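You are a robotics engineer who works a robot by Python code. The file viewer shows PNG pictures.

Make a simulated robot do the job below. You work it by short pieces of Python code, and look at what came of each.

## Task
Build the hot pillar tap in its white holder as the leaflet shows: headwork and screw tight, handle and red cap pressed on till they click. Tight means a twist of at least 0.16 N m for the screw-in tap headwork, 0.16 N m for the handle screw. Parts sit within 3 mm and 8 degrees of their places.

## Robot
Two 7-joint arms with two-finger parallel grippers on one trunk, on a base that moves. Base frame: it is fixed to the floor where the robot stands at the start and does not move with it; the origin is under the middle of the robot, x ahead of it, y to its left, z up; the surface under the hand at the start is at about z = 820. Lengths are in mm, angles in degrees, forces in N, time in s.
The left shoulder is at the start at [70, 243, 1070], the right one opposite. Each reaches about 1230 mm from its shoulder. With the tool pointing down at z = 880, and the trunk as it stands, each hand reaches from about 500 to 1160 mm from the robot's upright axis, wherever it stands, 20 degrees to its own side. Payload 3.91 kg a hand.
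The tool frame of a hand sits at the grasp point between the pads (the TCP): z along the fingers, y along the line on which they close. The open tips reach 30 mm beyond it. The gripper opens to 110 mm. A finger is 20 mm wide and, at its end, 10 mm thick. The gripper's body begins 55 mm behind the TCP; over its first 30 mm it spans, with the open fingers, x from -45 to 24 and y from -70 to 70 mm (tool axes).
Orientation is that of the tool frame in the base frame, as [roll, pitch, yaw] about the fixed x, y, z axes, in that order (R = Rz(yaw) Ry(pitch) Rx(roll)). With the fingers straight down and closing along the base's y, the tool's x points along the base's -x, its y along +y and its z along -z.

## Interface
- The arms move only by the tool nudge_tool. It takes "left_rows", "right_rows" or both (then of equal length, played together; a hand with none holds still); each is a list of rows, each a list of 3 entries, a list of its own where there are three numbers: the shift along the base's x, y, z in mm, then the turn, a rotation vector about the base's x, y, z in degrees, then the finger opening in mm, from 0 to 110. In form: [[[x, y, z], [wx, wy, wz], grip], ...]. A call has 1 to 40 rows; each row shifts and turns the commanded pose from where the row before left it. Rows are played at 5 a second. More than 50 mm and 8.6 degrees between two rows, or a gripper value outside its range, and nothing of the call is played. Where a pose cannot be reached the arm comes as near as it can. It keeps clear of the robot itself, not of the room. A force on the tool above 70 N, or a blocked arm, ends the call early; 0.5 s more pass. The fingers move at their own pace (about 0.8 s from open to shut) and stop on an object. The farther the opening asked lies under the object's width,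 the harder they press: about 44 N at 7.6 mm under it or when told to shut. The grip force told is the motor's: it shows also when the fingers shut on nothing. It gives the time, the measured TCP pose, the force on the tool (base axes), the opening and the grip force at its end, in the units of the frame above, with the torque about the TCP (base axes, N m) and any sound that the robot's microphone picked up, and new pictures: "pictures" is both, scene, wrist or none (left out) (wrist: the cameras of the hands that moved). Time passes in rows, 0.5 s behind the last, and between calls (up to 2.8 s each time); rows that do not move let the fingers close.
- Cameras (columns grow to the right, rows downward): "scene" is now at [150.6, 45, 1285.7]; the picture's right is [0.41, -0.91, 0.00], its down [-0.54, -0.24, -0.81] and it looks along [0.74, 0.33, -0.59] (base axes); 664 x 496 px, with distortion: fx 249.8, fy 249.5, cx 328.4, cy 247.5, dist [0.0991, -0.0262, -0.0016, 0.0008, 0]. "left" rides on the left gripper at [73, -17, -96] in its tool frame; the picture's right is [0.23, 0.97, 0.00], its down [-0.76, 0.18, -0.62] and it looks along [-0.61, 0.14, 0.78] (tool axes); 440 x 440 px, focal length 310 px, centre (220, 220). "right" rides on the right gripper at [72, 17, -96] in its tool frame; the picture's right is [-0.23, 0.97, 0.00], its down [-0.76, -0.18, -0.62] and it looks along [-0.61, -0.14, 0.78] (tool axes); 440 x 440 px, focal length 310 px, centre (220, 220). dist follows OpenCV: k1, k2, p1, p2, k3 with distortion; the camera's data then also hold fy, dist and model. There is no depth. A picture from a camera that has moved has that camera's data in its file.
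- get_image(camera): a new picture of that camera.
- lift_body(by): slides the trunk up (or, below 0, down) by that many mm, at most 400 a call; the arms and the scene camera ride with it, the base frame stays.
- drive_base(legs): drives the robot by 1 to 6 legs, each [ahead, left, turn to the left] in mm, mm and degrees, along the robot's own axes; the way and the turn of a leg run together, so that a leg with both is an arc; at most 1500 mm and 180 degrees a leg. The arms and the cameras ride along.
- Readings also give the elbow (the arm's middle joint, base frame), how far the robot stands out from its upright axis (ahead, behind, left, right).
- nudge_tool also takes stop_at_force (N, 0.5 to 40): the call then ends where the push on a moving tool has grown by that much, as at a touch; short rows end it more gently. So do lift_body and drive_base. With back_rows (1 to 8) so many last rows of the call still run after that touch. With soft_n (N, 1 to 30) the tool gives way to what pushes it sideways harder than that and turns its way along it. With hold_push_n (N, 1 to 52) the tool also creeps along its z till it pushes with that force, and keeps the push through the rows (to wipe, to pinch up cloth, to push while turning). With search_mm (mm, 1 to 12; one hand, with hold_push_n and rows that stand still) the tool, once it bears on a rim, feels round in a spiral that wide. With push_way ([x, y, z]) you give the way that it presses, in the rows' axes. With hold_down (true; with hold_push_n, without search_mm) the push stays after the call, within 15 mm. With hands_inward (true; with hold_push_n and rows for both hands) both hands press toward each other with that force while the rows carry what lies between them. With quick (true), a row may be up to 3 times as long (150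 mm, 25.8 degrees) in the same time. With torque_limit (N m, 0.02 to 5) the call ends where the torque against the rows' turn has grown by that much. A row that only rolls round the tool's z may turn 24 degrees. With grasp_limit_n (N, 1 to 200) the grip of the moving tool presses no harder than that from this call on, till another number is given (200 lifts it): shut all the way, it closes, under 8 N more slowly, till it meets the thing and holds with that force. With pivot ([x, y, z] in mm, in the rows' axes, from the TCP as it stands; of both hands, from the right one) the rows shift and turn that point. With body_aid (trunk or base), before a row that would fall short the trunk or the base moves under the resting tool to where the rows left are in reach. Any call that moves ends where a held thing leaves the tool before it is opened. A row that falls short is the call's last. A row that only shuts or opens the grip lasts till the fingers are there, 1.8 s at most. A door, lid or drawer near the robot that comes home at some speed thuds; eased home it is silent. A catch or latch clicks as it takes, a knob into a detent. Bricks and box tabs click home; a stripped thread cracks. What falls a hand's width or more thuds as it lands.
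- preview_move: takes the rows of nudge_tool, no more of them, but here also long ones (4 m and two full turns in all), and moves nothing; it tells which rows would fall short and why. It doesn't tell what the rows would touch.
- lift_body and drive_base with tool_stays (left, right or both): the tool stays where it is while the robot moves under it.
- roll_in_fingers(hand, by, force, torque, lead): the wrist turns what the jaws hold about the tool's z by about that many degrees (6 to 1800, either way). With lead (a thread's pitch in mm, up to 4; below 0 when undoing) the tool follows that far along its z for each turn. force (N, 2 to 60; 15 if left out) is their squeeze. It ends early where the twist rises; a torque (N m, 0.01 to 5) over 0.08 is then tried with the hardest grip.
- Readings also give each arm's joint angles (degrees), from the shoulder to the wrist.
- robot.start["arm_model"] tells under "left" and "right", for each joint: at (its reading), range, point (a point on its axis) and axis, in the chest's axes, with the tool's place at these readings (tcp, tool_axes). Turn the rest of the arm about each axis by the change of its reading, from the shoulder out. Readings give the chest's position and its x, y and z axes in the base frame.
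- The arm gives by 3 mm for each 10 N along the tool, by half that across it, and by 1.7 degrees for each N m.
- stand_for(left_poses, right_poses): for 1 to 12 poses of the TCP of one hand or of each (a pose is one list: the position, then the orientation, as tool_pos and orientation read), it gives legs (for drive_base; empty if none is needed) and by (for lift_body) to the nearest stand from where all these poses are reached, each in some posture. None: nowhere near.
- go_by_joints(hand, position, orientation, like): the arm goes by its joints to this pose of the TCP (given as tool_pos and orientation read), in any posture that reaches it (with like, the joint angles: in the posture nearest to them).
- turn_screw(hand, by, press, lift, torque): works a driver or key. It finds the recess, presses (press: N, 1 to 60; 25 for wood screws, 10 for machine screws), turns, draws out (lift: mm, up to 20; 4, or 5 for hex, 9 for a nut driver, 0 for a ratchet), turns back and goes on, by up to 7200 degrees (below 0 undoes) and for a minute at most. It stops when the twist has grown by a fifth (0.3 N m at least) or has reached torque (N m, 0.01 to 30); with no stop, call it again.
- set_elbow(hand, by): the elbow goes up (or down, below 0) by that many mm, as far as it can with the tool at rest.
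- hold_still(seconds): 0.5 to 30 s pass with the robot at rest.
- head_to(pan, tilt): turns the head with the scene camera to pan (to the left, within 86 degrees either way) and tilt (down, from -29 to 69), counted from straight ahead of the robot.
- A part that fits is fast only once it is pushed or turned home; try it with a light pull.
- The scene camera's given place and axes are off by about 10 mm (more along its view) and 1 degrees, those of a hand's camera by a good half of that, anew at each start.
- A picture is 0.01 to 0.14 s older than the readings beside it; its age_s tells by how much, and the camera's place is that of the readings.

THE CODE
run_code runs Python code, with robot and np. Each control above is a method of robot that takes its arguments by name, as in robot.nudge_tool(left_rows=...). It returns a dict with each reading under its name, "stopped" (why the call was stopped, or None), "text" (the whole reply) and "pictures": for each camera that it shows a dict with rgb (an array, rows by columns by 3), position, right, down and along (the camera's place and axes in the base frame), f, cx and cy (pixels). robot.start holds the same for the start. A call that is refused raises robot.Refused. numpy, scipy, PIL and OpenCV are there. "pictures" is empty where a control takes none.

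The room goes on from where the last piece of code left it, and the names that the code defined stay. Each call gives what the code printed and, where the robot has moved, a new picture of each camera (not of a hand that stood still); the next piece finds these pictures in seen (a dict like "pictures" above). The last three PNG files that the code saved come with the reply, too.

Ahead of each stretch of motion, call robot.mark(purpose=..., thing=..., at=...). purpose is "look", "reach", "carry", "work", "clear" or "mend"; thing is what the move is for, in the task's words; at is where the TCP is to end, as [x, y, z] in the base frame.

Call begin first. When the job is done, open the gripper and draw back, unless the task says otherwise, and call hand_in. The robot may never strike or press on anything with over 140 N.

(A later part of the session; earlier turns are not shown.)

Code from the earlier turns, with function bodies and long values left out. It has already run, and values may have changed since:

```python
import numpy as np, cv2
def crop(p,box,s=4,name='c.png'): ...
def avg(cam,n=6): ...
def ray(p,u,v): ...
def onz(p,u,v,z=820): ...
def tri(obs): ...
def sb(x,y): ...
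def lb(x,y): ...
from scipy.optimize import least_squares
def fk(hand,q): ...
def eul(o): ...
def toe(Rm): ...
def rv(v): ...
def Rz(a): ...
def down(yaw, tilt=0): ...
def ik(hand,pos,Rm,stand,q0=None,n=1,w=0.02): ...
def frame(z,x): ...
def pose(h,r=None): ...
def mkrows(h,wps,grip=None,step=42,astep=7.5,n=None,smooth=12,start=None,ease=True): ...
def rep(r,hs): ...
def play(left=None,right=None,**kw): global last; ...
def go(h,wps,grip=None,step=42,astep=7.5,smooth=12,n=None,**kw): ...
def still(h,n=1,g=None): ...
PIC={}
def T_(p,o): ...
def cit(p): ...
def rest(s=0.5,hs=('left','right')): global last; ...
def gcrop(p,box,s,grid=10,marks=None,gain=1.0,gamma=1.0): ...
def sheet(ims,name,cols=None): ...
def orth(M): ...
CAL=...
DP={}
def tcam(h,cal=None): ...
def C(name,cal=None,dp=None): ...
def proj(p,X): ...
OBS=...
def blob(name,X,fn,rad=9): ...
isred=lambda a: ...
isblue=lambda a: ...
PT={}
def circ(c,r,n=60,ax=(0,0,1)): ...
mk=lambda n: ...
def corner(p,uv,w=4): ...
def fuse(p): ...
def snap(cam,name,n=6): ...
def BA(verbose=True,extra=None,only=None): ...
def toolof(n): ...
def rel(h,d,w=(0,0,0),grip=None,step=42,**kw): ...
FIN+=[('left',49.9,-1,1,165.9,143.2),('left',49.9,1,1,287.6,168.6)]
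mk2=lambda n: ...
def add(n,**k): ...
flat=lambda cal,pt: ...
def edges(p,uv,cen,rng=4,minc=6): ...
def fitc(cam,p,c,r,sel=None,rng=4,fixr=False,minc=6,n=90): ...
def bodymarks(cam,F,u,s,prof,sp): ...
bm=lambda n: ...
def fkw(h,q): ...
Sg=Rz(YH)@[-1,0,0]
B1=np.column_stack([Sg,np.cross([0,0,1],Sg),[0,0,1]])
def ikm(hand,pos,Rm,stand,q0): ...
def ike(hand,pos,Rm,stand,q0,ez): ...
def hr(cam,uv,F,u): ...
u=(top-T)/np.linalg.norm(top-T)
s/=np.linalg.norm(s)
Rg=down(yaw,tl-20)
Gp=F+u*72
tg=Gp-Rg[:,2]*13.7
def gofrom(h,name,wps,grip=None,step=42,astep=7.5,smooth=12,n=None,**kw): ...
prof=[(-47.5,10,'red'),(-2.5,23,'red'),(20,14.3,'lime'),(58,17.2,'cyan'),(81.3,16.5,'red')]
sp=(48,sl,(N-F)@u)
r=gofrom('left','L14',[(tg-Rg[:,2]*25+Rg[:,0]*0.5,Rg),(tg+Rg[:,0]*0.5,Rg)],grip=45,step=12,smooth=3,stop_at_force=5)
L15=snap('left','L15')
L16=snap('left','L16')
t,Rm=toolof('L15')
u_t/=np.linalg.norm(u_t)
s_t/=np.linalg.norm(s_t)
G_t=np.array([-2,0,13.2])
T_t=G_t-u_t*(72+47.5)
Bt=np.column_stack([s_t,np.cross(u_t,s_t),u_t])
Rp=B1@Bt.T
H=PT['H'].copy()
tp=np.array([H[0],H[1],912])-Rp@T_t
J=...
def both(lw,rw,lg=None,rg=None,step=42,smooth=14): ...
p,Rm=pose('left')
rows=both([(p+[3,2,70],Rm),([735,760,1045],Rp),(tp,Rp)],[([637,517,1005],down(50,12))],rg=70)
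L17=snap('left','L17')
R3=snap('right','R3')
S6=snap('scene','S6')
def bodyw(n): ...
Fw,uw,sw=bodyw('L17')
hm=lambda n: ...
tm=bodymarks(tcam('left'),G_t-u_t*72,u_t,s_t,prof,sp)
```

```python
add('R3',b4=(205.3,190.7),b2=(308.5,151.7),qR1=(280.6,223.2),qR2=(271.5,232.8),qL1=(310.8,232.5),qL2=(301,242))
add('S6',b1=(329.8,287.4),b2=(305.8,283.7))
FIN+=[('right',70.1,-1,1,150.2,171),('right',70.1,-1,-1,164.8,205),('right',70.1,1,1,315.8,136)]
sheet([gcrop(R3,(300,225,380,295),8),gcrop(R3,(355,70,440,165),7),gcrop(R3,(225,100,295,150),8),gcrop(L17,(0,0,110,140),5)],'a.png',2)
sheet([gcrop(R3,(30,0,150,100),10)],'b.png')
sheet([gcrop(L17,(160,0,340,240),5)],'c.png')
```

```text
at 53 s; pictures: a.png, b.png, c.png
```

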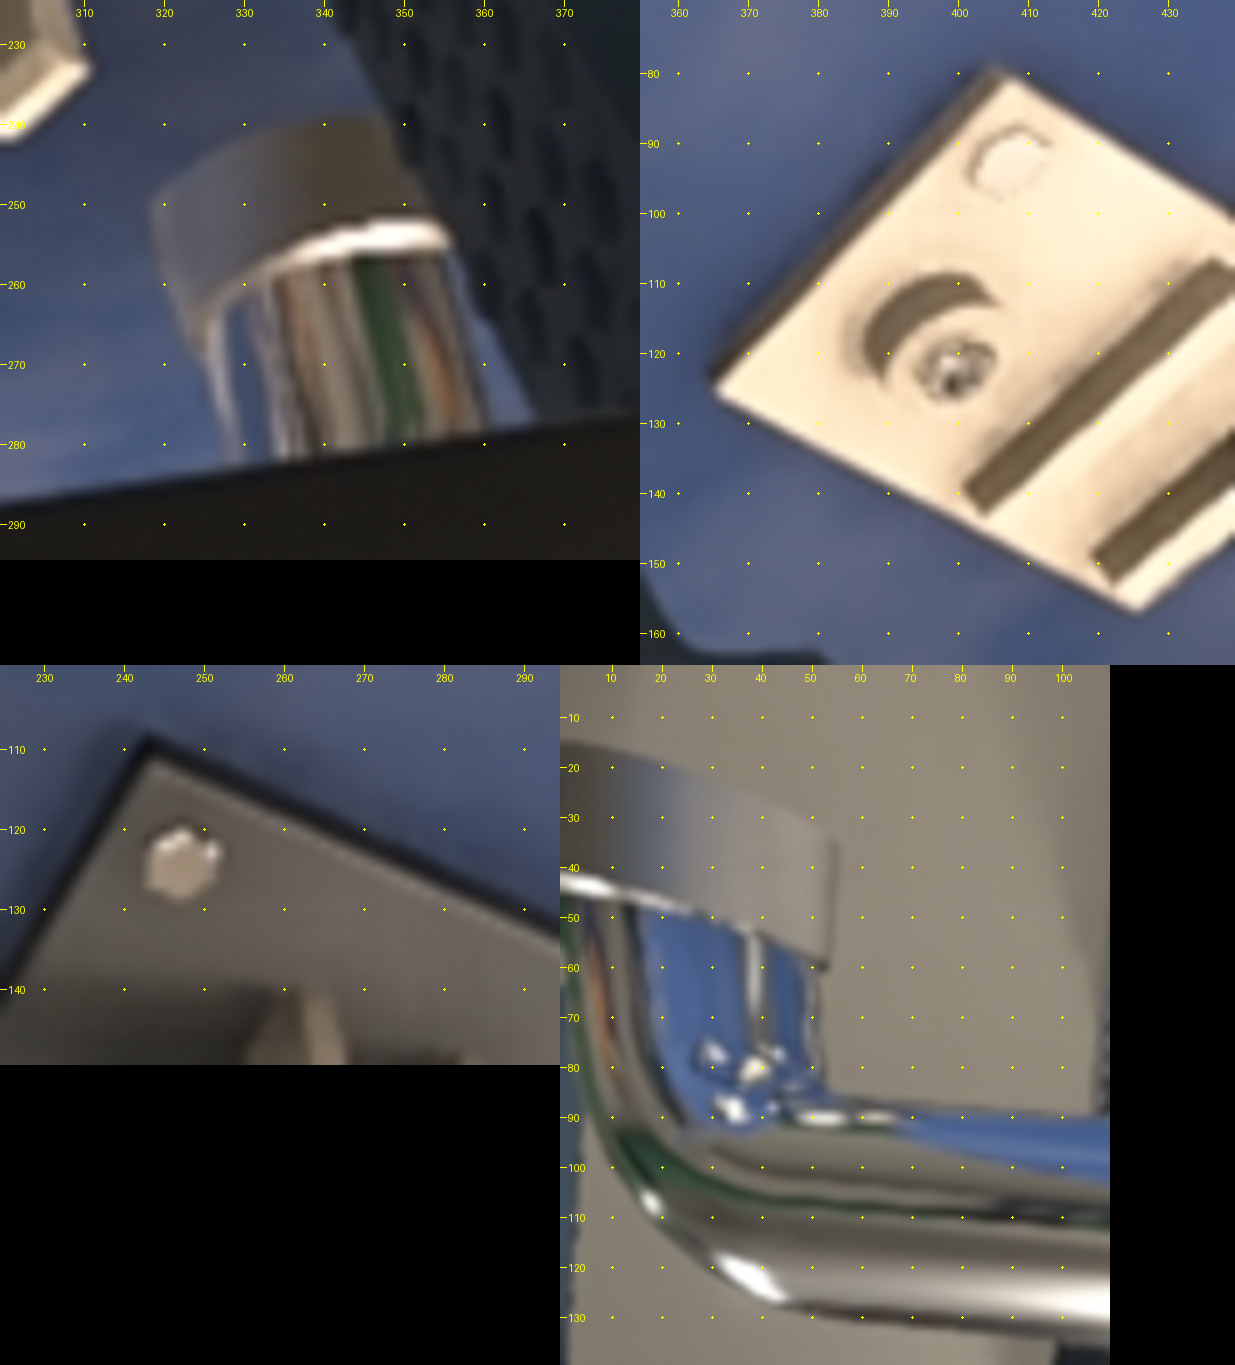

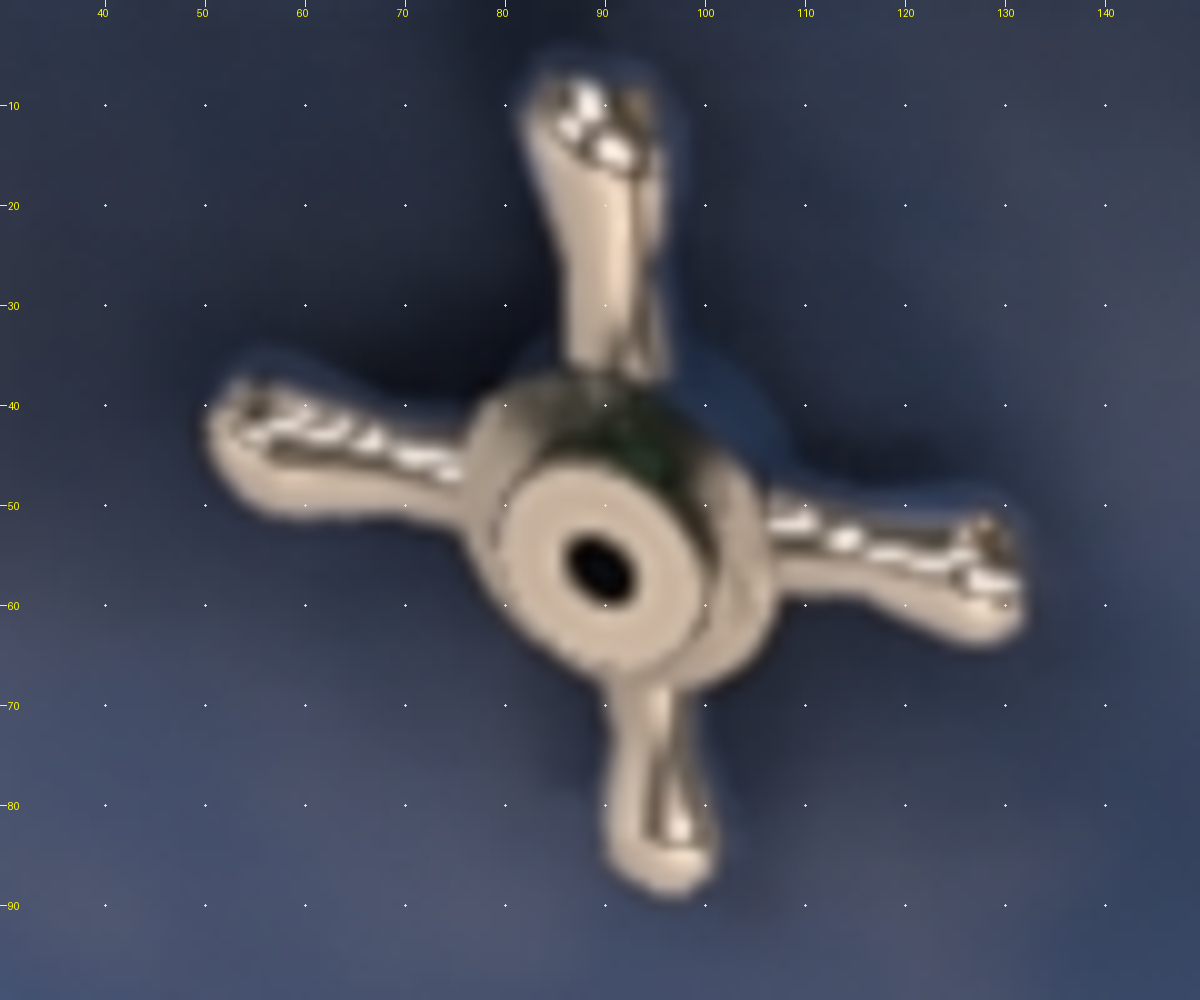

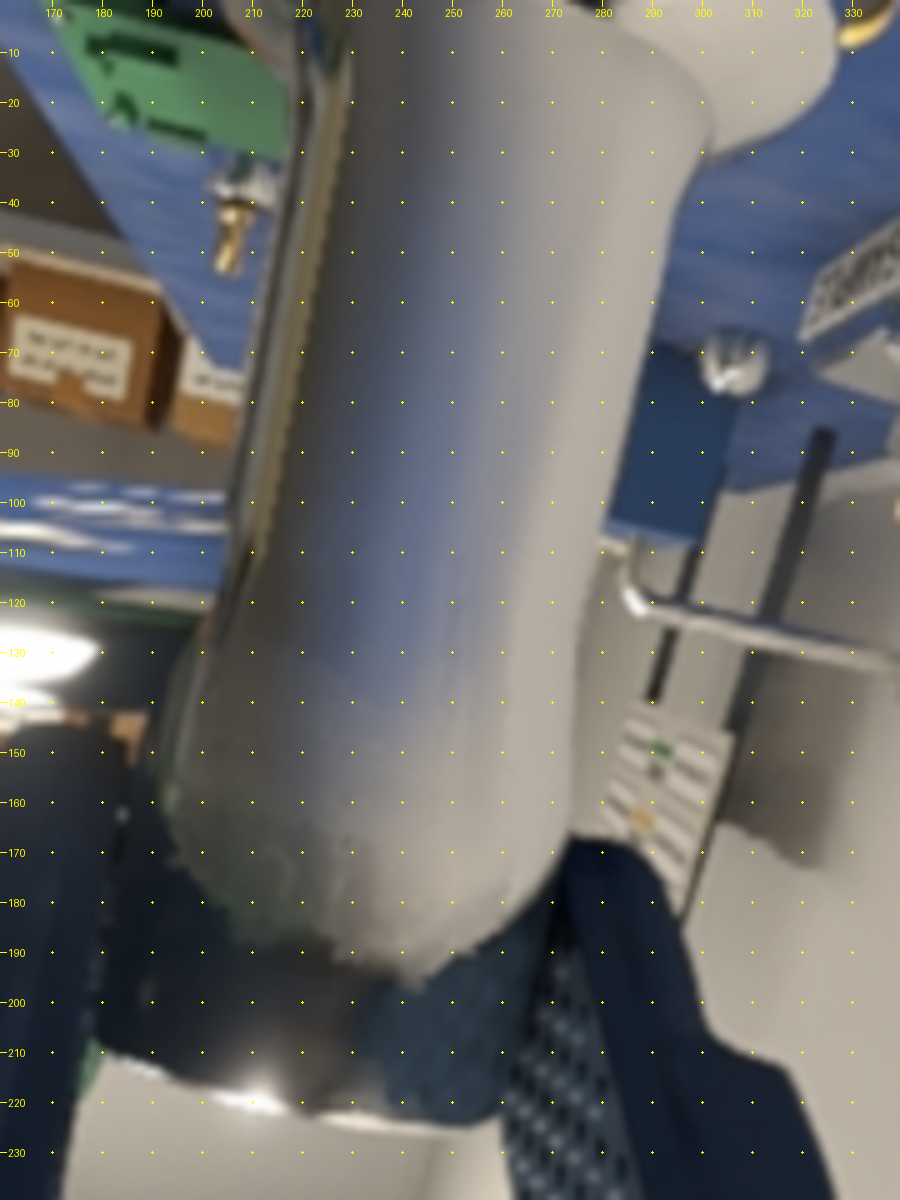

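```python
add('R3',b1=(247,125.2),A=(407.3,80.3),D=(364.3,125.3),Sc=(399.7,123.3))
BA(extra=flat,verbose=False);print(CAL,PT['H'],DP['R3'])
H=PT['H'].copy()
def fitbody(sil,extra,Lname,F0,B0_):
    t,Rm=toolof(Lname);cams={n:C(n) for n in PIC if 'tool' in PIC[n] or PIC[n]['cam']=='scene'}
    def un(x): 
        B=rv(x[3:])@B0_;return F0+x[:3],B[:,2],B[:,0]
    def f(x):
        F_,u_,s_=un(x);res=[]
        for n,off,r,pts in sil:
            for uv in pts: res.append((abs(hr(cams[n],uv,F_+s_*off,u_)[1])-r)/(0.3 if n[0]=='R' else 0.8))
        res+=list(extra(cams,F_,u_,s_))
        res+=[(Rm.T@(F_+u_*72-t))[1]/0.8,(Rm.T@u_)[1]/0.01]
        return np.array(res)
    so=least_squares(f,np.zeros(6),loss='soft_l1');print(so.fun.round(1));return un(so.x)
sil=[('R3',0,10.5,[(233.3,236),(239.6,267),(255.8,234),(263.3,263)]),('R3',88,10.5,[(318.3,252),(322.5,266)]),('R3',88,9,[(328,281),(360.5,277)]),
('L17',0,14.3,[(213.5,50),(206,88),(292,58),(284.5,90)]),('L17',88,10.5,[(55,37),(53.5,59)])]
def ex(c,F_,u_,s_):
    return [(proj(c['R3'],np.r_[circ(F_-u_*47.5,9,60,u_),circ(F_-u_*46,10.5,60,u_)])[:,1].min()-226.7)/0.6,
            (proj(c['R3'],circ(F_+u_*24+s_*88,10.5,60,u_))[:,1].min()-239)/1.5,
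            (proj(c['L17'],circ(F_+u_*80.7,16.5,60,u_))[:,1].max()-224.7)/2.5,*((proj(c['S6'],F_+u_*81.3)[0]-[320.8,215.8])/0.5)]
F0=Fw+[0,-10,0];Fw2,uw2,sw2=fitbody(sil,ex,'L17',F0,rv([-7,0,0])@np.column_stack([sw,np.cross(uw,sw),uw]))
t,Rm=toolof('L17');print('tail',Fw2-uw2*47.5,uw2,sw2,'G_t',Rm.T@(Fw2+uw2*72-t),Rm.T@uw2)
prof=[(-47.5,9,'red'),(-46,10.5,'red'),(-2.5,23,'red'),(20,14.3,'lime'),(58,17.2,'cyan'),(81,16.5,'red')]
bm2=lambda n:bodymarks(C(n),Fw2,uw2,sw2,prof,sp)+[(proj(C(n),circ(Fw2+uw2*hh+sw2*88,10.5,40,uw2)),'red') for hh in (24,33.5)]
sheet([gcrop(R3,(200,180,380,310),5,marks=bm2('R3')+hm('R3')),gcrop(S6,(300,200,345,275),8,marks=bm2('S6')),gcrop(L17,(0,0,340,240),3,marks=bm2('L17'),grid=0)],'a.png',2)
```

```text
{'left': array([-3.89, -1.25,  5.54, -0.31, -0.53,  0.  ]), 'right': array([-2.89, -7.31,  0.61, -0.06,  0.42, -0.16]), 'scene': array([ 2.43,  1.08, 11.34,  0.01, -0.11, -0.32]), 'odo': array([-0.15, -0.23, -0.01]), 'fin': array([ 9.6 , 26.63,  1.26]), 'f': array([0.27, 1.  ])} [734.25 628.38 880.92] [ 0.17  0.63 -0.72 -0.01 -0.04 -0.  ]
[-0.5 -1.3 -1.8 -0.9 -2.2 -0.4  4.8 -9.6  1.   1.2  0.9  0.9 -3.  -2.8
 -0.1 -0.3  1.1  0.3  0.3  1.1 -0. ]
tail [733.87 613.87 911.19] [-0.    0.11  0.99] [-0.97 -0.23  0.02] G_t [-4.43  0.86 17.76] [-0.9  -0.   -0.44]
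at 53 s; pictures: a.png
```

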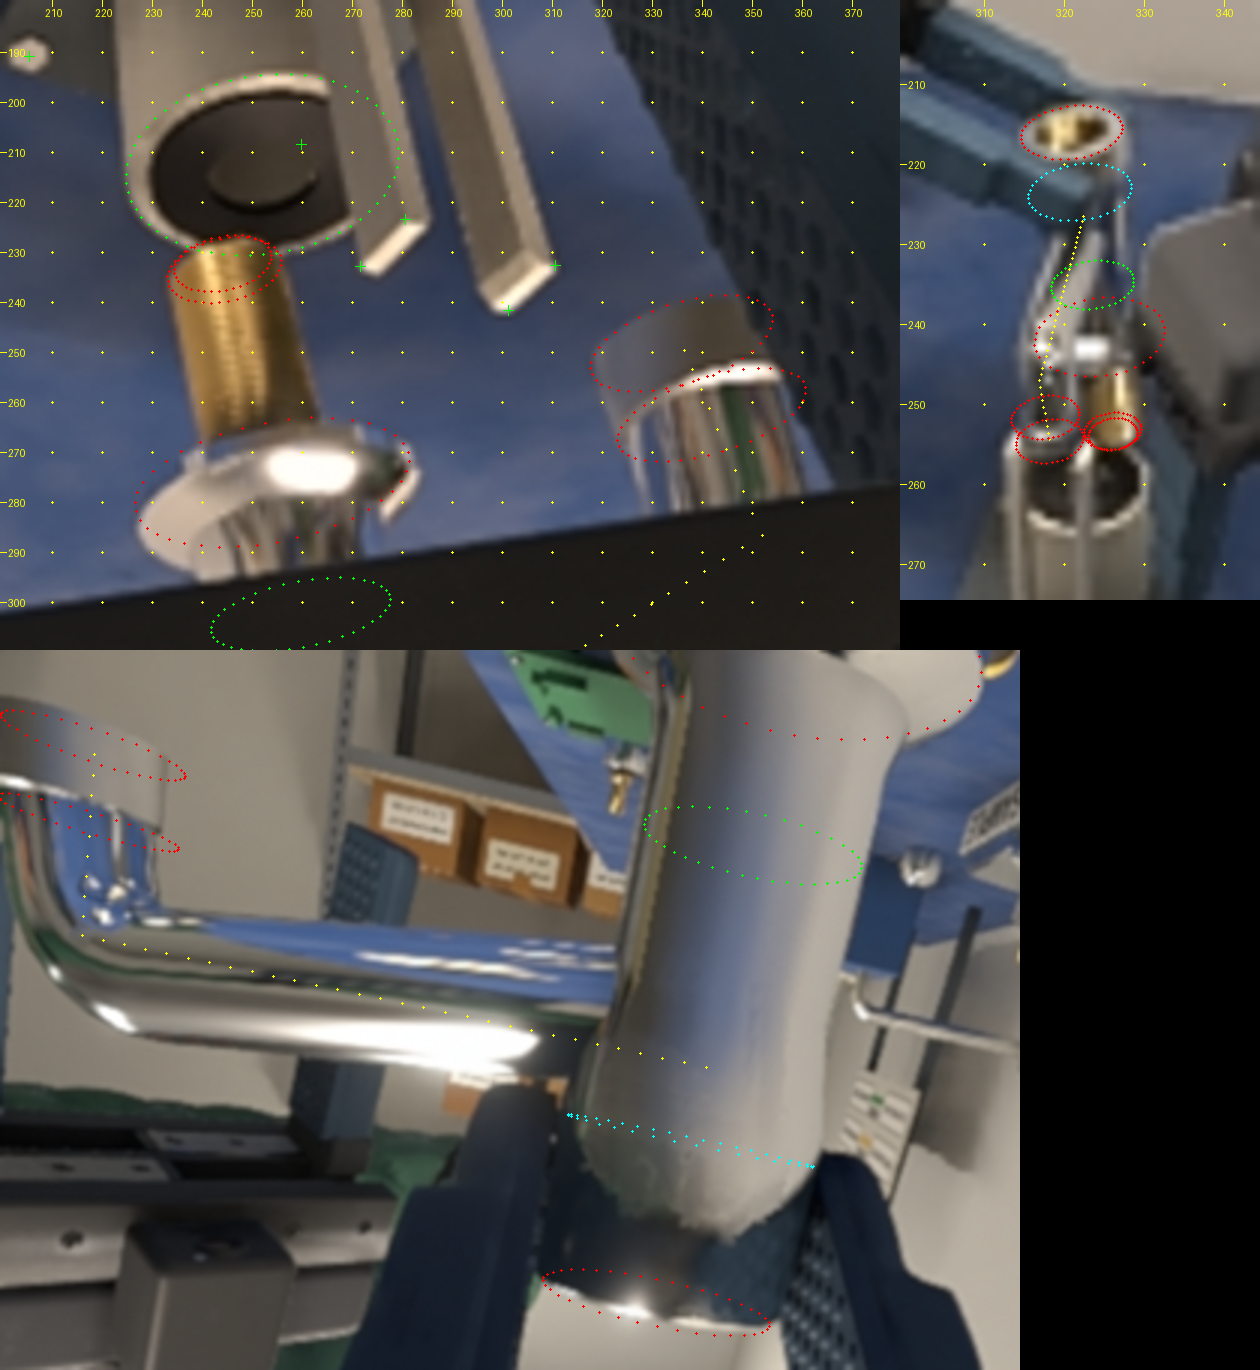

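```python
def place_body(Lname,F_,u_,s_,tail):
    t,Rm=toolof(Lname);Bc=np.column_stack([s_,np.cross(u_,s_),u_]);dR=B1@Bc.T
    return np.array(tail)+dR@(t-(F_-u_*47.5)),dR@Rm
tp2,Rp2=place_body('L17',Fw2,uw2,sw2,[H[0]-.2,H[1]-.3,895]);print(tp2,toe(Rp2))
T_t=Rm.T@(Fw2-uw2*47.5-t);u_t=Rm.T@uw2;s_t=Rm.T@sw2;G_t=T_t+u_t*119.5
play(left=mkrows('left',[(tp2,Rp2)],n=4,start=toolof('L17'))+still('left',2))
L18=snap('left','L18');R4=snap('right','R4');S7=snap('scene','S7')
Fw2,uw2,sw2=bodyw('L18');print(Fw2-uw2*47.5,uw2,sw2)
sheet([gcrop(R4,(200,170,380,300),7,marks=bm2('R4')+hm('R4'))],'a.png')
sheet([gcrop(S7,(295,200,345,295),12,marks=bm2('S7')+hm('S7')),gcrop(S7,(295,200,345,295),12)],'b.png')
print(np.abs(L18['rgb'][100:230,200:270].astype(float)-L17['rgb'][100:230,200:270]).mean())
```

```text
[ 733.1   645.97 1018.35] [-179.96   63.87   90.33]
left pos [735.0, 643.2, 1018.5] ori [179.5, 63.8, 89.8] F [-0.2, 0.5, -3.4] T [0.07, -0.05, 0.0] open 34.4 gf 44.0 q [52.2, 51.3, -50.5, 109.1, 122.3, -65.6, -58.6] elb [314.0, 1071.0, 997.6]
  t 54.1 stopped None chest [78.3, 372.6, 1199.3] ['left_mean force: [-0.03, 0.24, -2.49]', 'right_mean force: [0.31, 0.74, -0.01]', "left joints allow a turn about the tool's z of: [120.0, -260.0]"]
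[736.78 625.91 895.46] [-0. -0.  1.] [-0.98 -0.18 -0.  ]
7.477252747252748
at 54 s; pictures: scene, left, a.png, b.png
```

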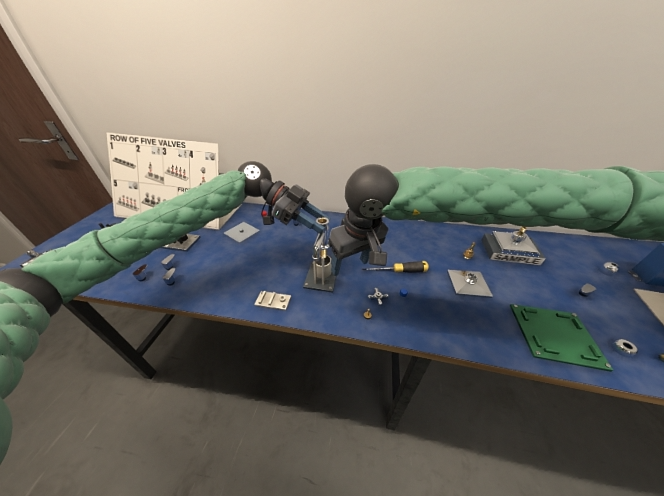

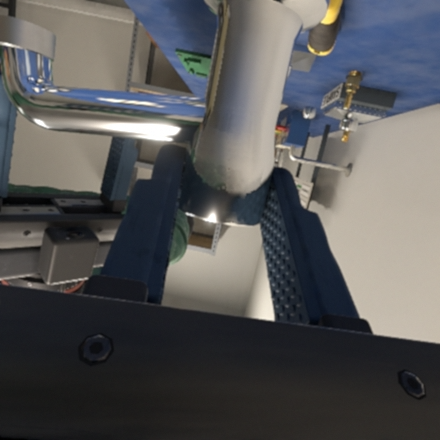

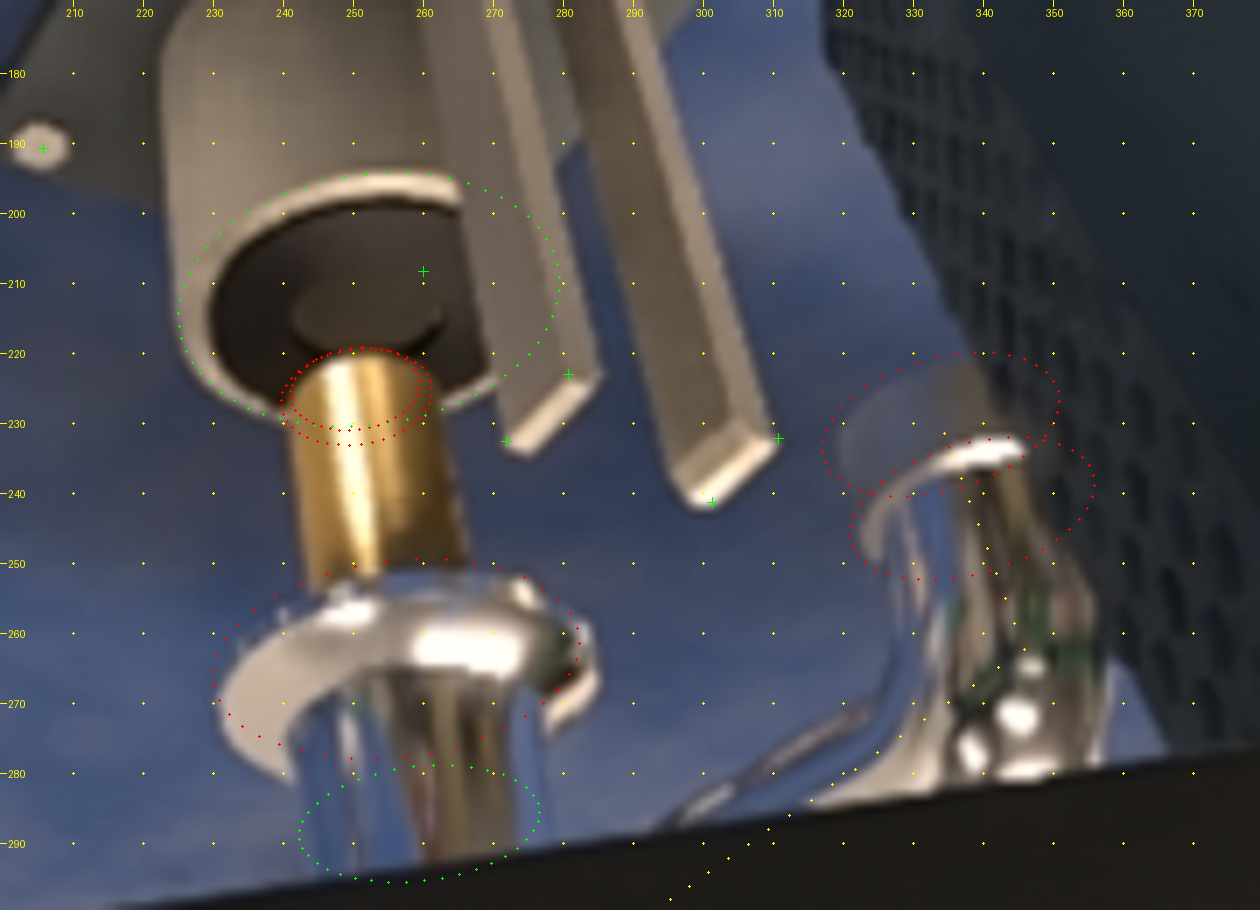

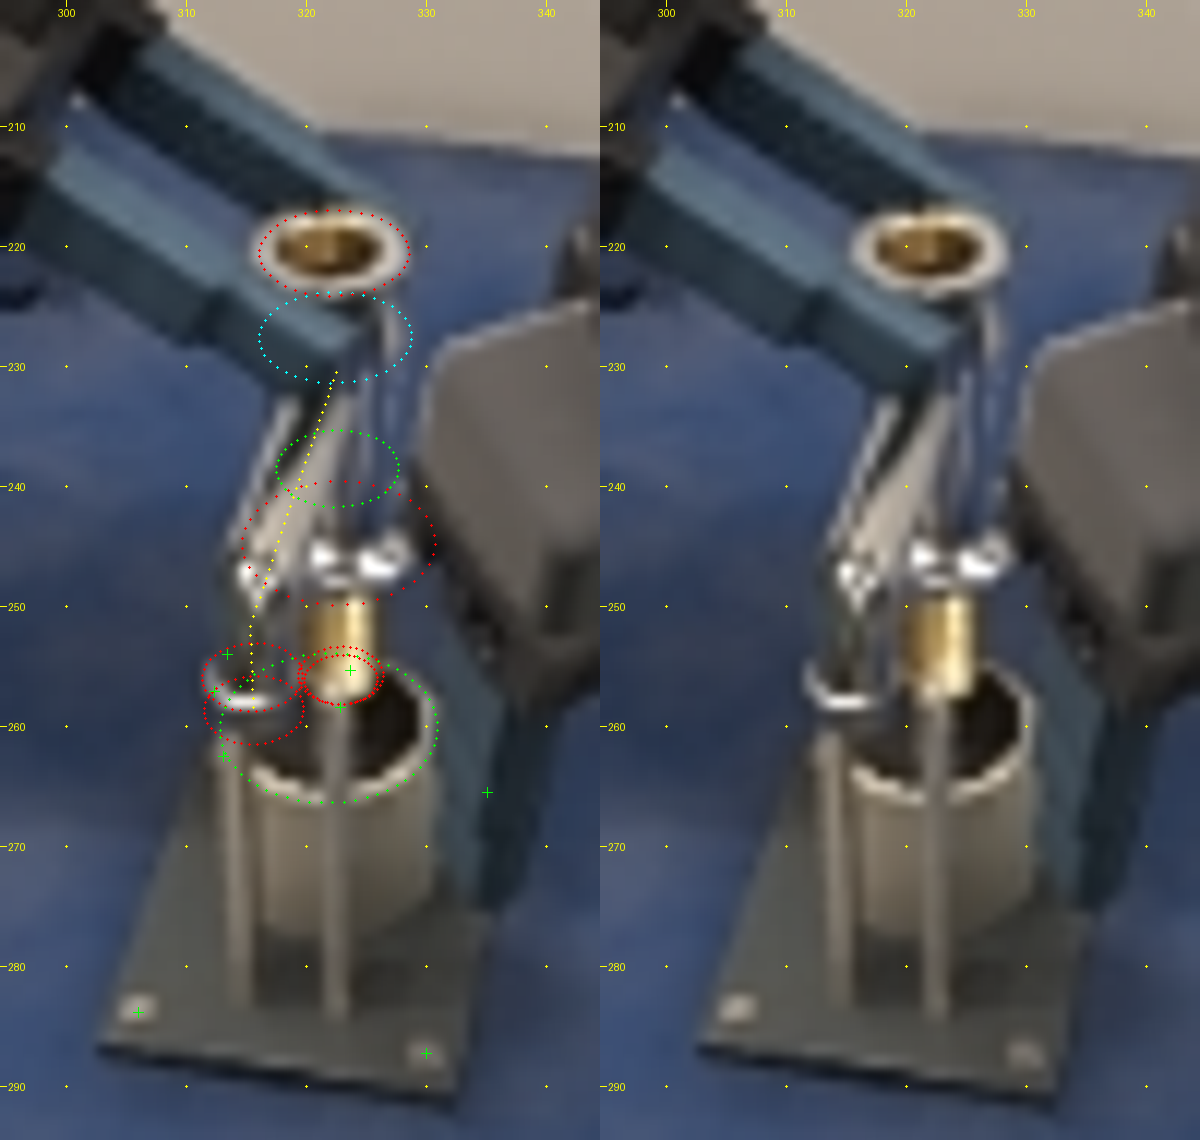

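```python
for n,m in (('R4','R3'),('S7','S6')): OBS[n]=dict(OBS[m])
def locate(name,obs):
    ks=list(obs)
    def f(x):
        e=proj(C(name,None,{name:x}),[PT[k] for k in ks])-np.array([obs[k] for k in ks])
        return np.r_[e.ravel()/0.4,x/(np.r_[[1.]*3,[.15]*3] if name[0]=='S' else np.r_[[.7]*3,[.1]*3])]
    so=least_squares(f,np.zeros(6));DP[name]=so.x;return so.x
for n in ('R4','S7'): print(locate(n,OBS.pop(n)))
sil=[('R4',0,10.3,[(240.3,229),(243.3,252),(262.3,226),(266.7,249)]),('R4',0,14.3,[(242.7,290),(278,285)]),('R4',88,10.5,[(319,235)]),
('L18',0,14.8,[(213.5,50),(206,88),(292,58),(284.5,90)]),('S7',0,10,[(319.3,253),(325.8,253)])]
def ex(c,F_,u_,s_):
    return [(proj(c['R4'],np.r_[circ(F_-u_*47.5,9,60,u_),circ(F_-u_*46,10.5,60,u_)])[:,1].min()-219.8)/0.6,
            (proj(c['L18'],circ(F_+u_*80.7,16.5,60,u_))[:,1].max()-224.7)/2.5,*((proj(c['S7'],F_+u_*81.3)[0]-[321.9,220.4])/0.4),(proj(c['S7'],F_+u_*33+s_*88)[0,0]-315.2)/0.5]
Fw2,uw2,sw2=fitbody(sil,ex,'L18',Fw2,np.column_stack([sw2,np.cross(uw2,sw2),uw2]))
with np.printoptions(precision=3): print(Fw2-uw2*47.5,uw2,np.degrees(np.arctan2(-sw2[1],-sw2[0])),H)
tp3,Rp3=place_body('L18',Fw2,uw2,sw2,[H[0]-.2,H[1]-.3,887.5]);print(tp3-toolof('L18')[0])
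play(left=mkrows('left',[(tp3,Rp3)],n=2,start=toolof('L18'))+still('left',2))
L19=snap('left','L19');R5=snap('right','R5');S8=snap('scene','S8')
locate('R5',OBS['R3']);locate('S8',OBS['S6'])
t,Rm=toolof('L18');T_t=Rm.T@(Fw2-uw2*47.5-t);u_t=Rm.T@uw2;s_t=Rm.T@sw2;G_t=T_t+u_t*119.5
Fw2,uw2,sw2=bodyw('L19');print(Fw2-uw2*47.5)
ideal=lambda n,z:bodymarks(C(n),np.array([H[0],H[1],z+47.5]),np.array([0,0,1.]),Sg,prof,sp)
sheet([gcrop(R5,(210,180,320,300),8,marks=ideal('R5',887.5)+hm('R5')),gcrop(S8,(300,210,340,275),14,marks=ideal('S8',887.5)+hm('S8'))],'a.png')
```

```text
[ 0.16  0.62 -0.73 -0.01 -0.04 -0.  ]
[ 0.03 -0.11 -0.02 -0.03 -0.   -0.02]
[ 1.3  0.5  1.2  2.   1.2  1.7 -0.2 -0.3 -0.1  0.6  0.7 -1.1  0.1 -0.6
  1.2 -0.2  0.1 -0.7  0.3 -0.1]
[736.301 626.706 895.521] [-0.006 -0.002  1.   ] 10.006135840532504 [734.252 628.376 880.922]
[-1.64  1.59 -8.05]
left pos [733.5, 643.8, 1012.0] ori [-179.6, 63.9, 91.2] F [0.9, 0.3, -2.8] T [0.06, -0.04, 0.01] open 34.4 gf 43.5 q [51.5, 51.4, -50.5, 108.9, 122.1, -65.2, -58.7] elb [308.9, 1069.9, 992.9]
  t 55.0 stopped None chest [78.3, 372.6, 1199.3] ['left_mean force: [-0.02, 0.24, -3.48]', 'right_mean force: [0.1, 0.05, 0.49]', "left joints allow a turn about the tool's z of: [120.0, -260.0]"]
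[733.92 626.9  888.02]
at 55 s; pictures: scene, left, a.png
```

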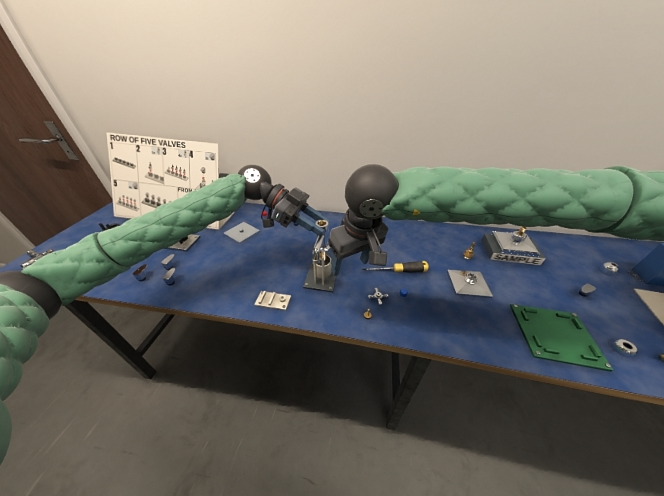

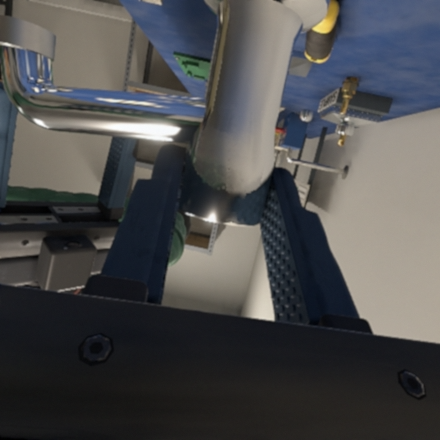

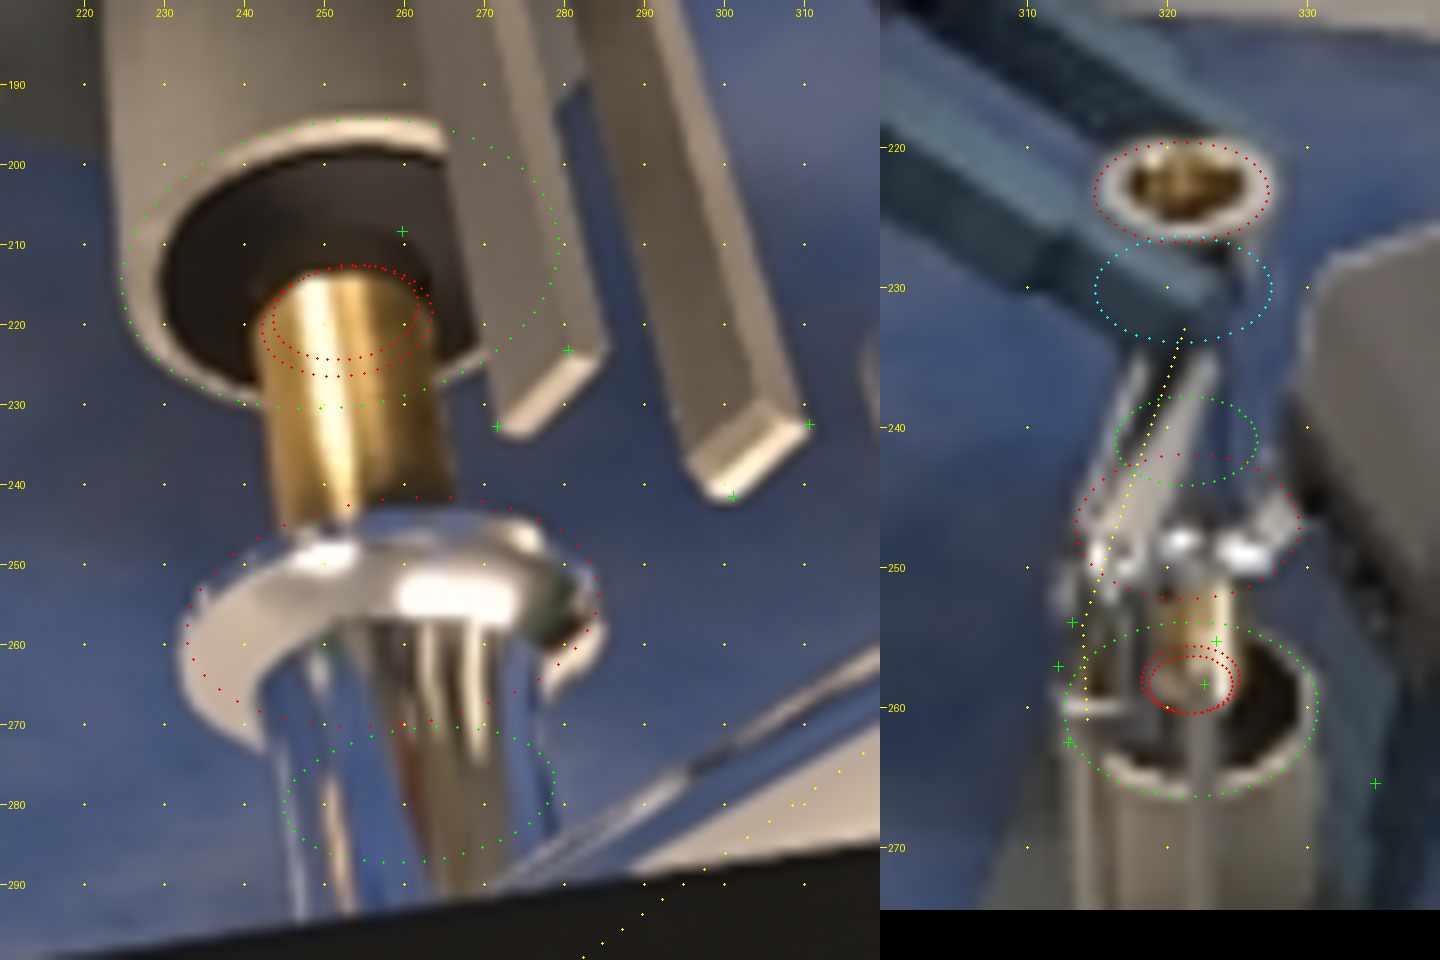

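```python
r=play(left=[[[-0.2,0.9,-1.5],[0,0,0],0]]+[[[0,0,-2.5],[0,0,0],0]]*6+[[[0,0,-4],[0,0,0],0]]*3,stop_at_force=7)
L20=snap('left','L20');R6=snap('right','R6');S9=snap('scene','S9')
locate('R6',OBS['R3']);locate('S9',OBS['S6'])
Fw2,uw2,sw2=bodyw('L20');zt=(Fw2-uw2*47.5)[2];print(Fw2-uw2*47.5)
sheet([gcrop(R6,(210,170,370,300),6,marks=ideal('R6',zt)+hm('R6')),gcrop(S9,(300,215,340,280),12,marks=ideal('S9',zt)+hm('S9'))],'a.png')
```

```text
left pos [732.0, 643.8, 984.2] ori [179.8, 63.8, 90.7] F [1.4, 1.5, -2.6] T [0.18, -0.22, -0.02] open 34.4 gf 44.0 q [50.0, 51.6, -51.6, 108.6, 121.5, -64.0, -61.0] elb [302.0, 1072.0, 990.2]
  t 57.4 stopped None chest [78.3, 372.8, 1199.0] ["left joints allow a turn about the tool's z of: [120.0, -260.0]"]
[733.26 627.16 860.67]
at 57 s; pictures: scene, left, a.png
```

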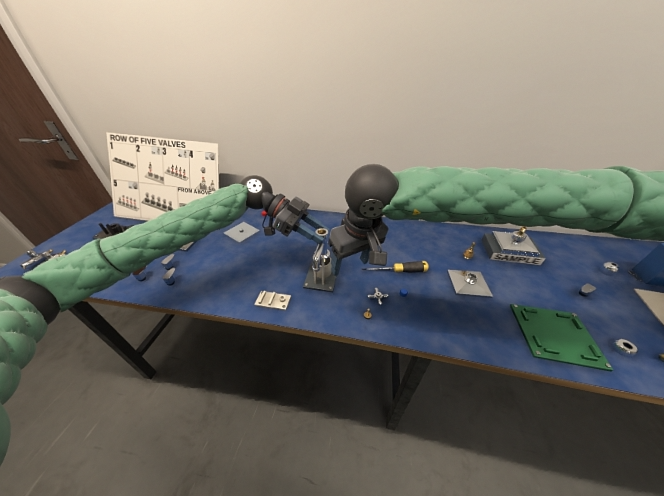

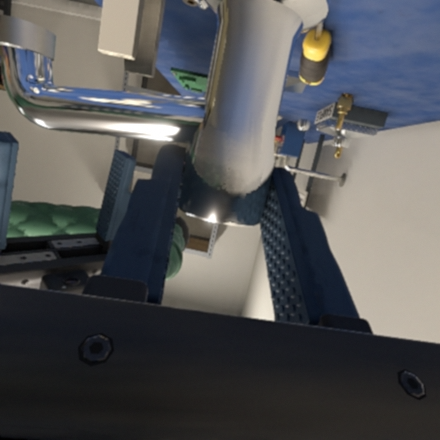

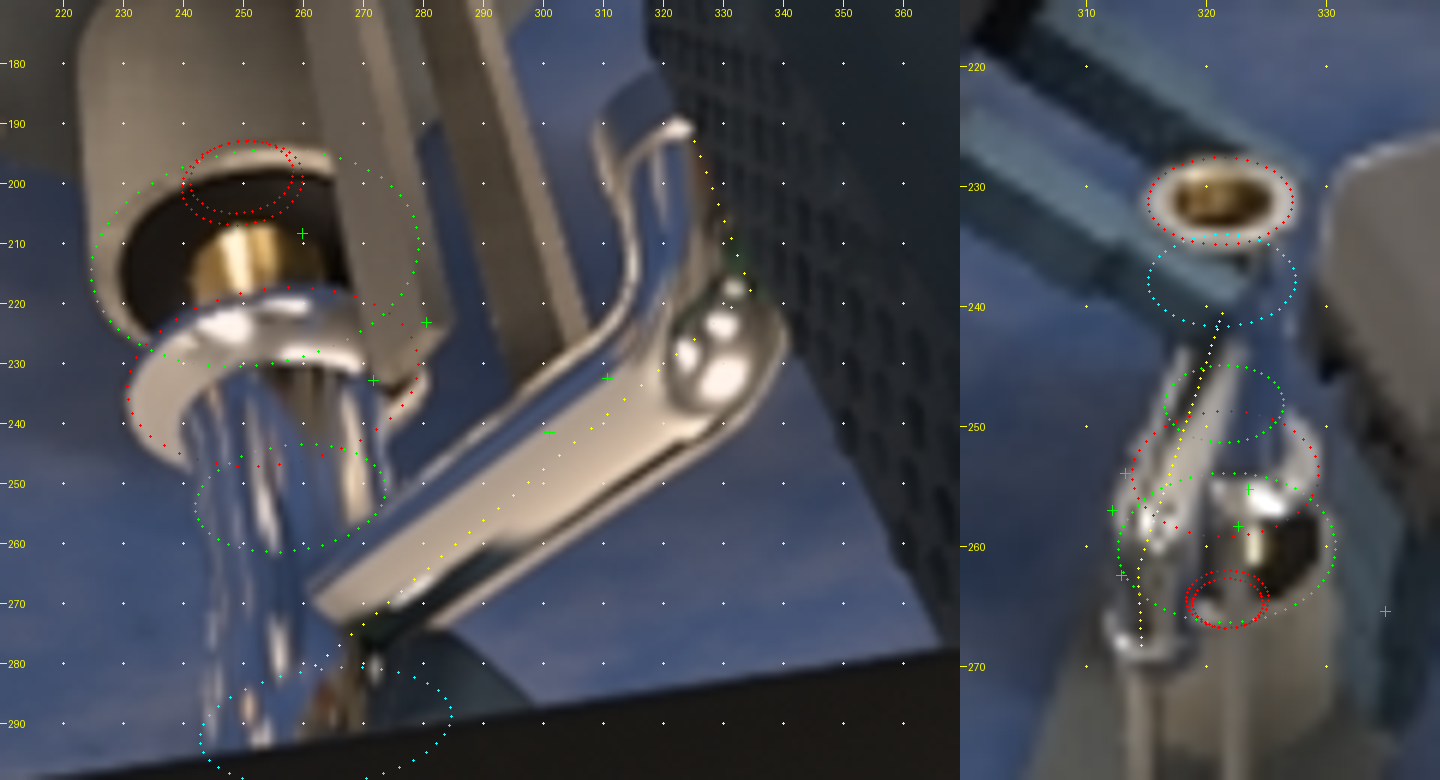

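```python
r=play(left=[[[0.6,0.6,-3],[0,0,0],0]]+[[[0,0,-3.5],[0,0,0],0]]*4+[[[0,0,-2],[0,0,0],0]]*5,stop_at_force=9)
L21=snap('left','L21');R7=snap('right','R7');S10=snap('scene','S10')
locate('R7',OBS['R3']);locate('S10',OBS['S6'])
Fw2,uw2,sw2=bodyw('L21');zt=(Fw2-uw2*47.5)[2];print(Fw2-uw2*47.5)
sheet([gcrop(R7,(210,150,370,300),6,marks=ideal('R7',zt)+hm('R7')),gcrop(S10,(300,220,340,285),12,marks=ideal('S10',zt)+hm('S10'))],'a.png')
```

```text
left pos [733.2, 646.0, 961.1] ori [179.9, 64.0, 90.3] F [-0.7, 0.2, -1.6] T [0.11, 0.0, 0.02] open 34.4 gf 43.8 q [48.2, 51.1, -51.5, 107.5, 121.2, -64.2, -63.0] elb [299.8, 1068.6, 977.2]
  t 60.1 stopped stopped in row 10 (left hand): the force on the tool changed by as much as was asked; the commanded pose now lies on the row's line, as far along as the tool got chest [77.9, 372.6, 1198.9] ["left joints allow a turn about the tool's z of: [110.0, -260.0]", "stopped in row 10 (left hand): the force on the tool changed by as much as was asked; the commanded pose now lies on the row's line, as far along as the tool got"]
[733.61 628.62 838.2 ]
at 60 s; pictures: scene, left, a.png
```

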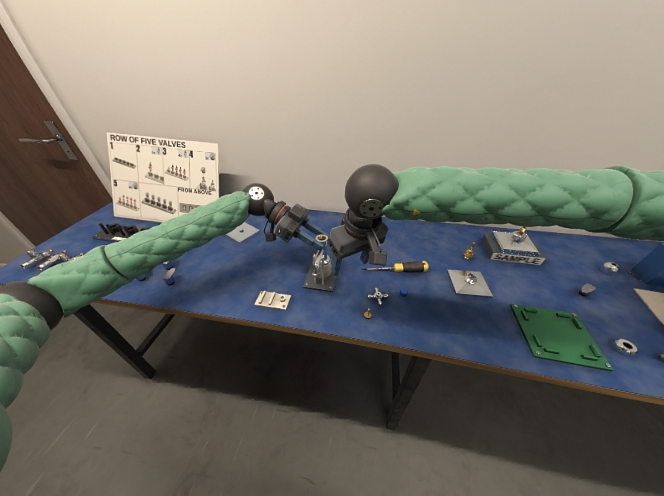

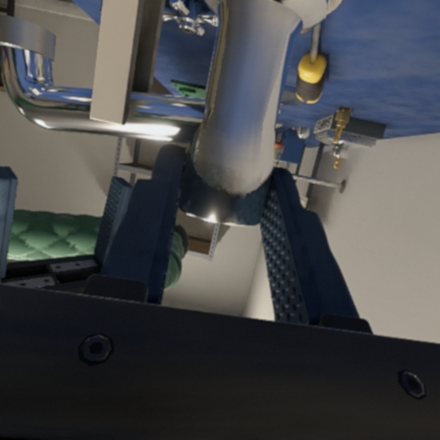

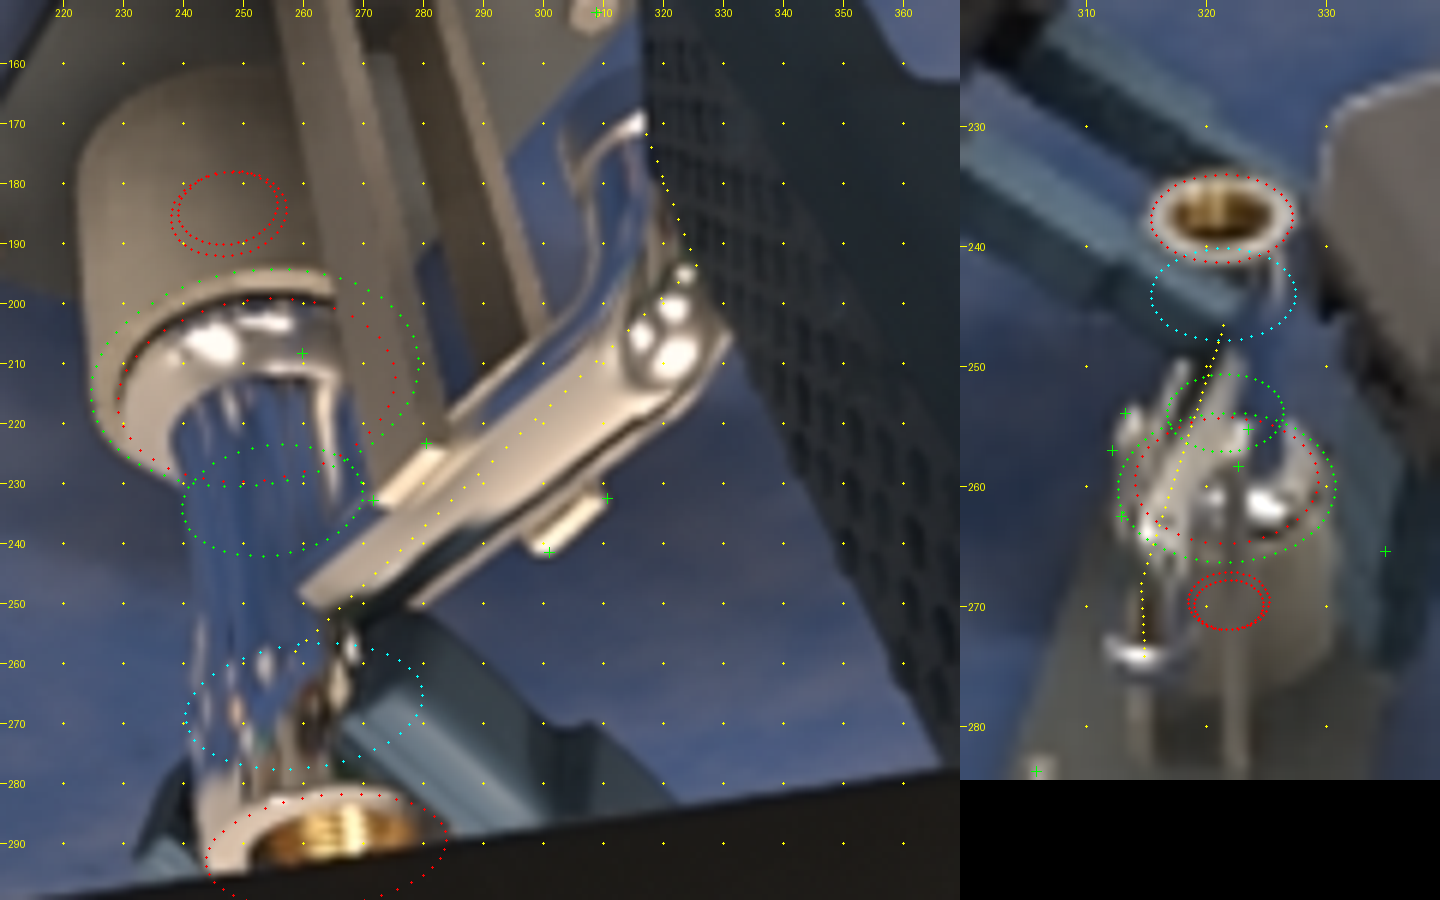

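```python
robot.mark(purpose="clear", thing="tap body", at=[600,775,1090])
p,Rm=pose('left')
play(left=still('left',1,45)+mkrows('left',[(p-Rm[:,2]*45+[0,0,4],Rm)],grip=45,step=20))
def bm_(n,x,y): return C(n),x,y
J=tri([(C('L0'),*lb(307,126)),(C('L1'),466/3-.5,40+245/3-.5),(C('S4'),200+841/5-.5,180+677/5-.5),(C('S0'),*sb(704,517))])[0]
Jt=tri([(C('L0'),*lb(298,149)),(C('S4'),200+845/5-.5,180+646/5-.5),(C('S0'),*sb(698,476))])[0];print(J,Jt)
robot.mark(purpose="reach", thing="jumper", at=[float(J[0]),float(J[1]),868])
p,Rm=pose('left')
rows=both([(p-Rm[:,2]*60+[0,0,15],Rm),([600,775,1090],down(-47,25))],[([J[0],J[1],925],down(40))],lg=70,rg=36)
print(robot.preview_move(left_rows=rows['left'],right_rows=rows['right'])['text'])
play(left=rows['left']+still('left',2,70),right=rows['right']+still('right',2,36))
L22=snap('left','L22');R8=snap('right','R8');S11=snap('scene','S11')
sheet([gcrop(R8,(140,50,320,220),6,marks=[(proj(C('R8'),[J,Jt]),'lime')])],'a.png')
sheet([gcrop(L22,(100,60,320,280),5,marks=ideal('L22',838.5)+hm('L22'))],'b.png')
```

```text
left pos [732.7, 686.0, 984.7] ori [-180.0, 64.0, 90.4] F [-0.3, -0.9, -0.2] T [0.01, 0.02, -0.03] open 45.2 gf 0.1 q [48.4, 53.4, -48.8, 106.4, 124.0, -67.5, -64.3] elb [284.2, 1081.2, 989.1]
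  t 61.7 stopped None chest [77.7, 372.8, 1199.0] ["left joints allow a turn about the tool's z of: [110.0, -260.0]"]
[632.26 458.33 828.37] [632.56 458.55 853.2 ]
every row is in reach
left pos [599.7, 775.9, 1089.3] ori [180.0, 24.8, 133.5] F [-0.2, 0.8, -0.3] T [-0.04, 0.01, 0.01] open 70.0 gf 0.1 q [66.4, 73.1, -54.3, 131.7, 93.3, -79.1, -0.5] elb [175.1, 1150.2, 1147.0]
right pos [632.1, 459.8, 923.7] ori [-179.9, 0.0, -140.0] F [0.8, -0.1, 0.4] T [-0.04, -0.07, -0.01] open 35.8 gf 0.1 q [84.1, 34.1, -93.7, 124.9, -98.6, 87.0, -118.2] elb [690.1, -40.0, 1152.1]
  t 64.5 stopped None chest [76.7, 372.2, 1199.4] ['left_mean force: [-0.55, 0.25, -0.15]', 'right_mean force: [-0.21, 0.22, -0.27]', "left joints allow a turn about the tool's z of: [170.0, -170.0]", "right joints allow a turn about the tool's z of: [300.0, -50.0]"]
at 65 s; pictures: scene, right, left, a.png, b.png
```

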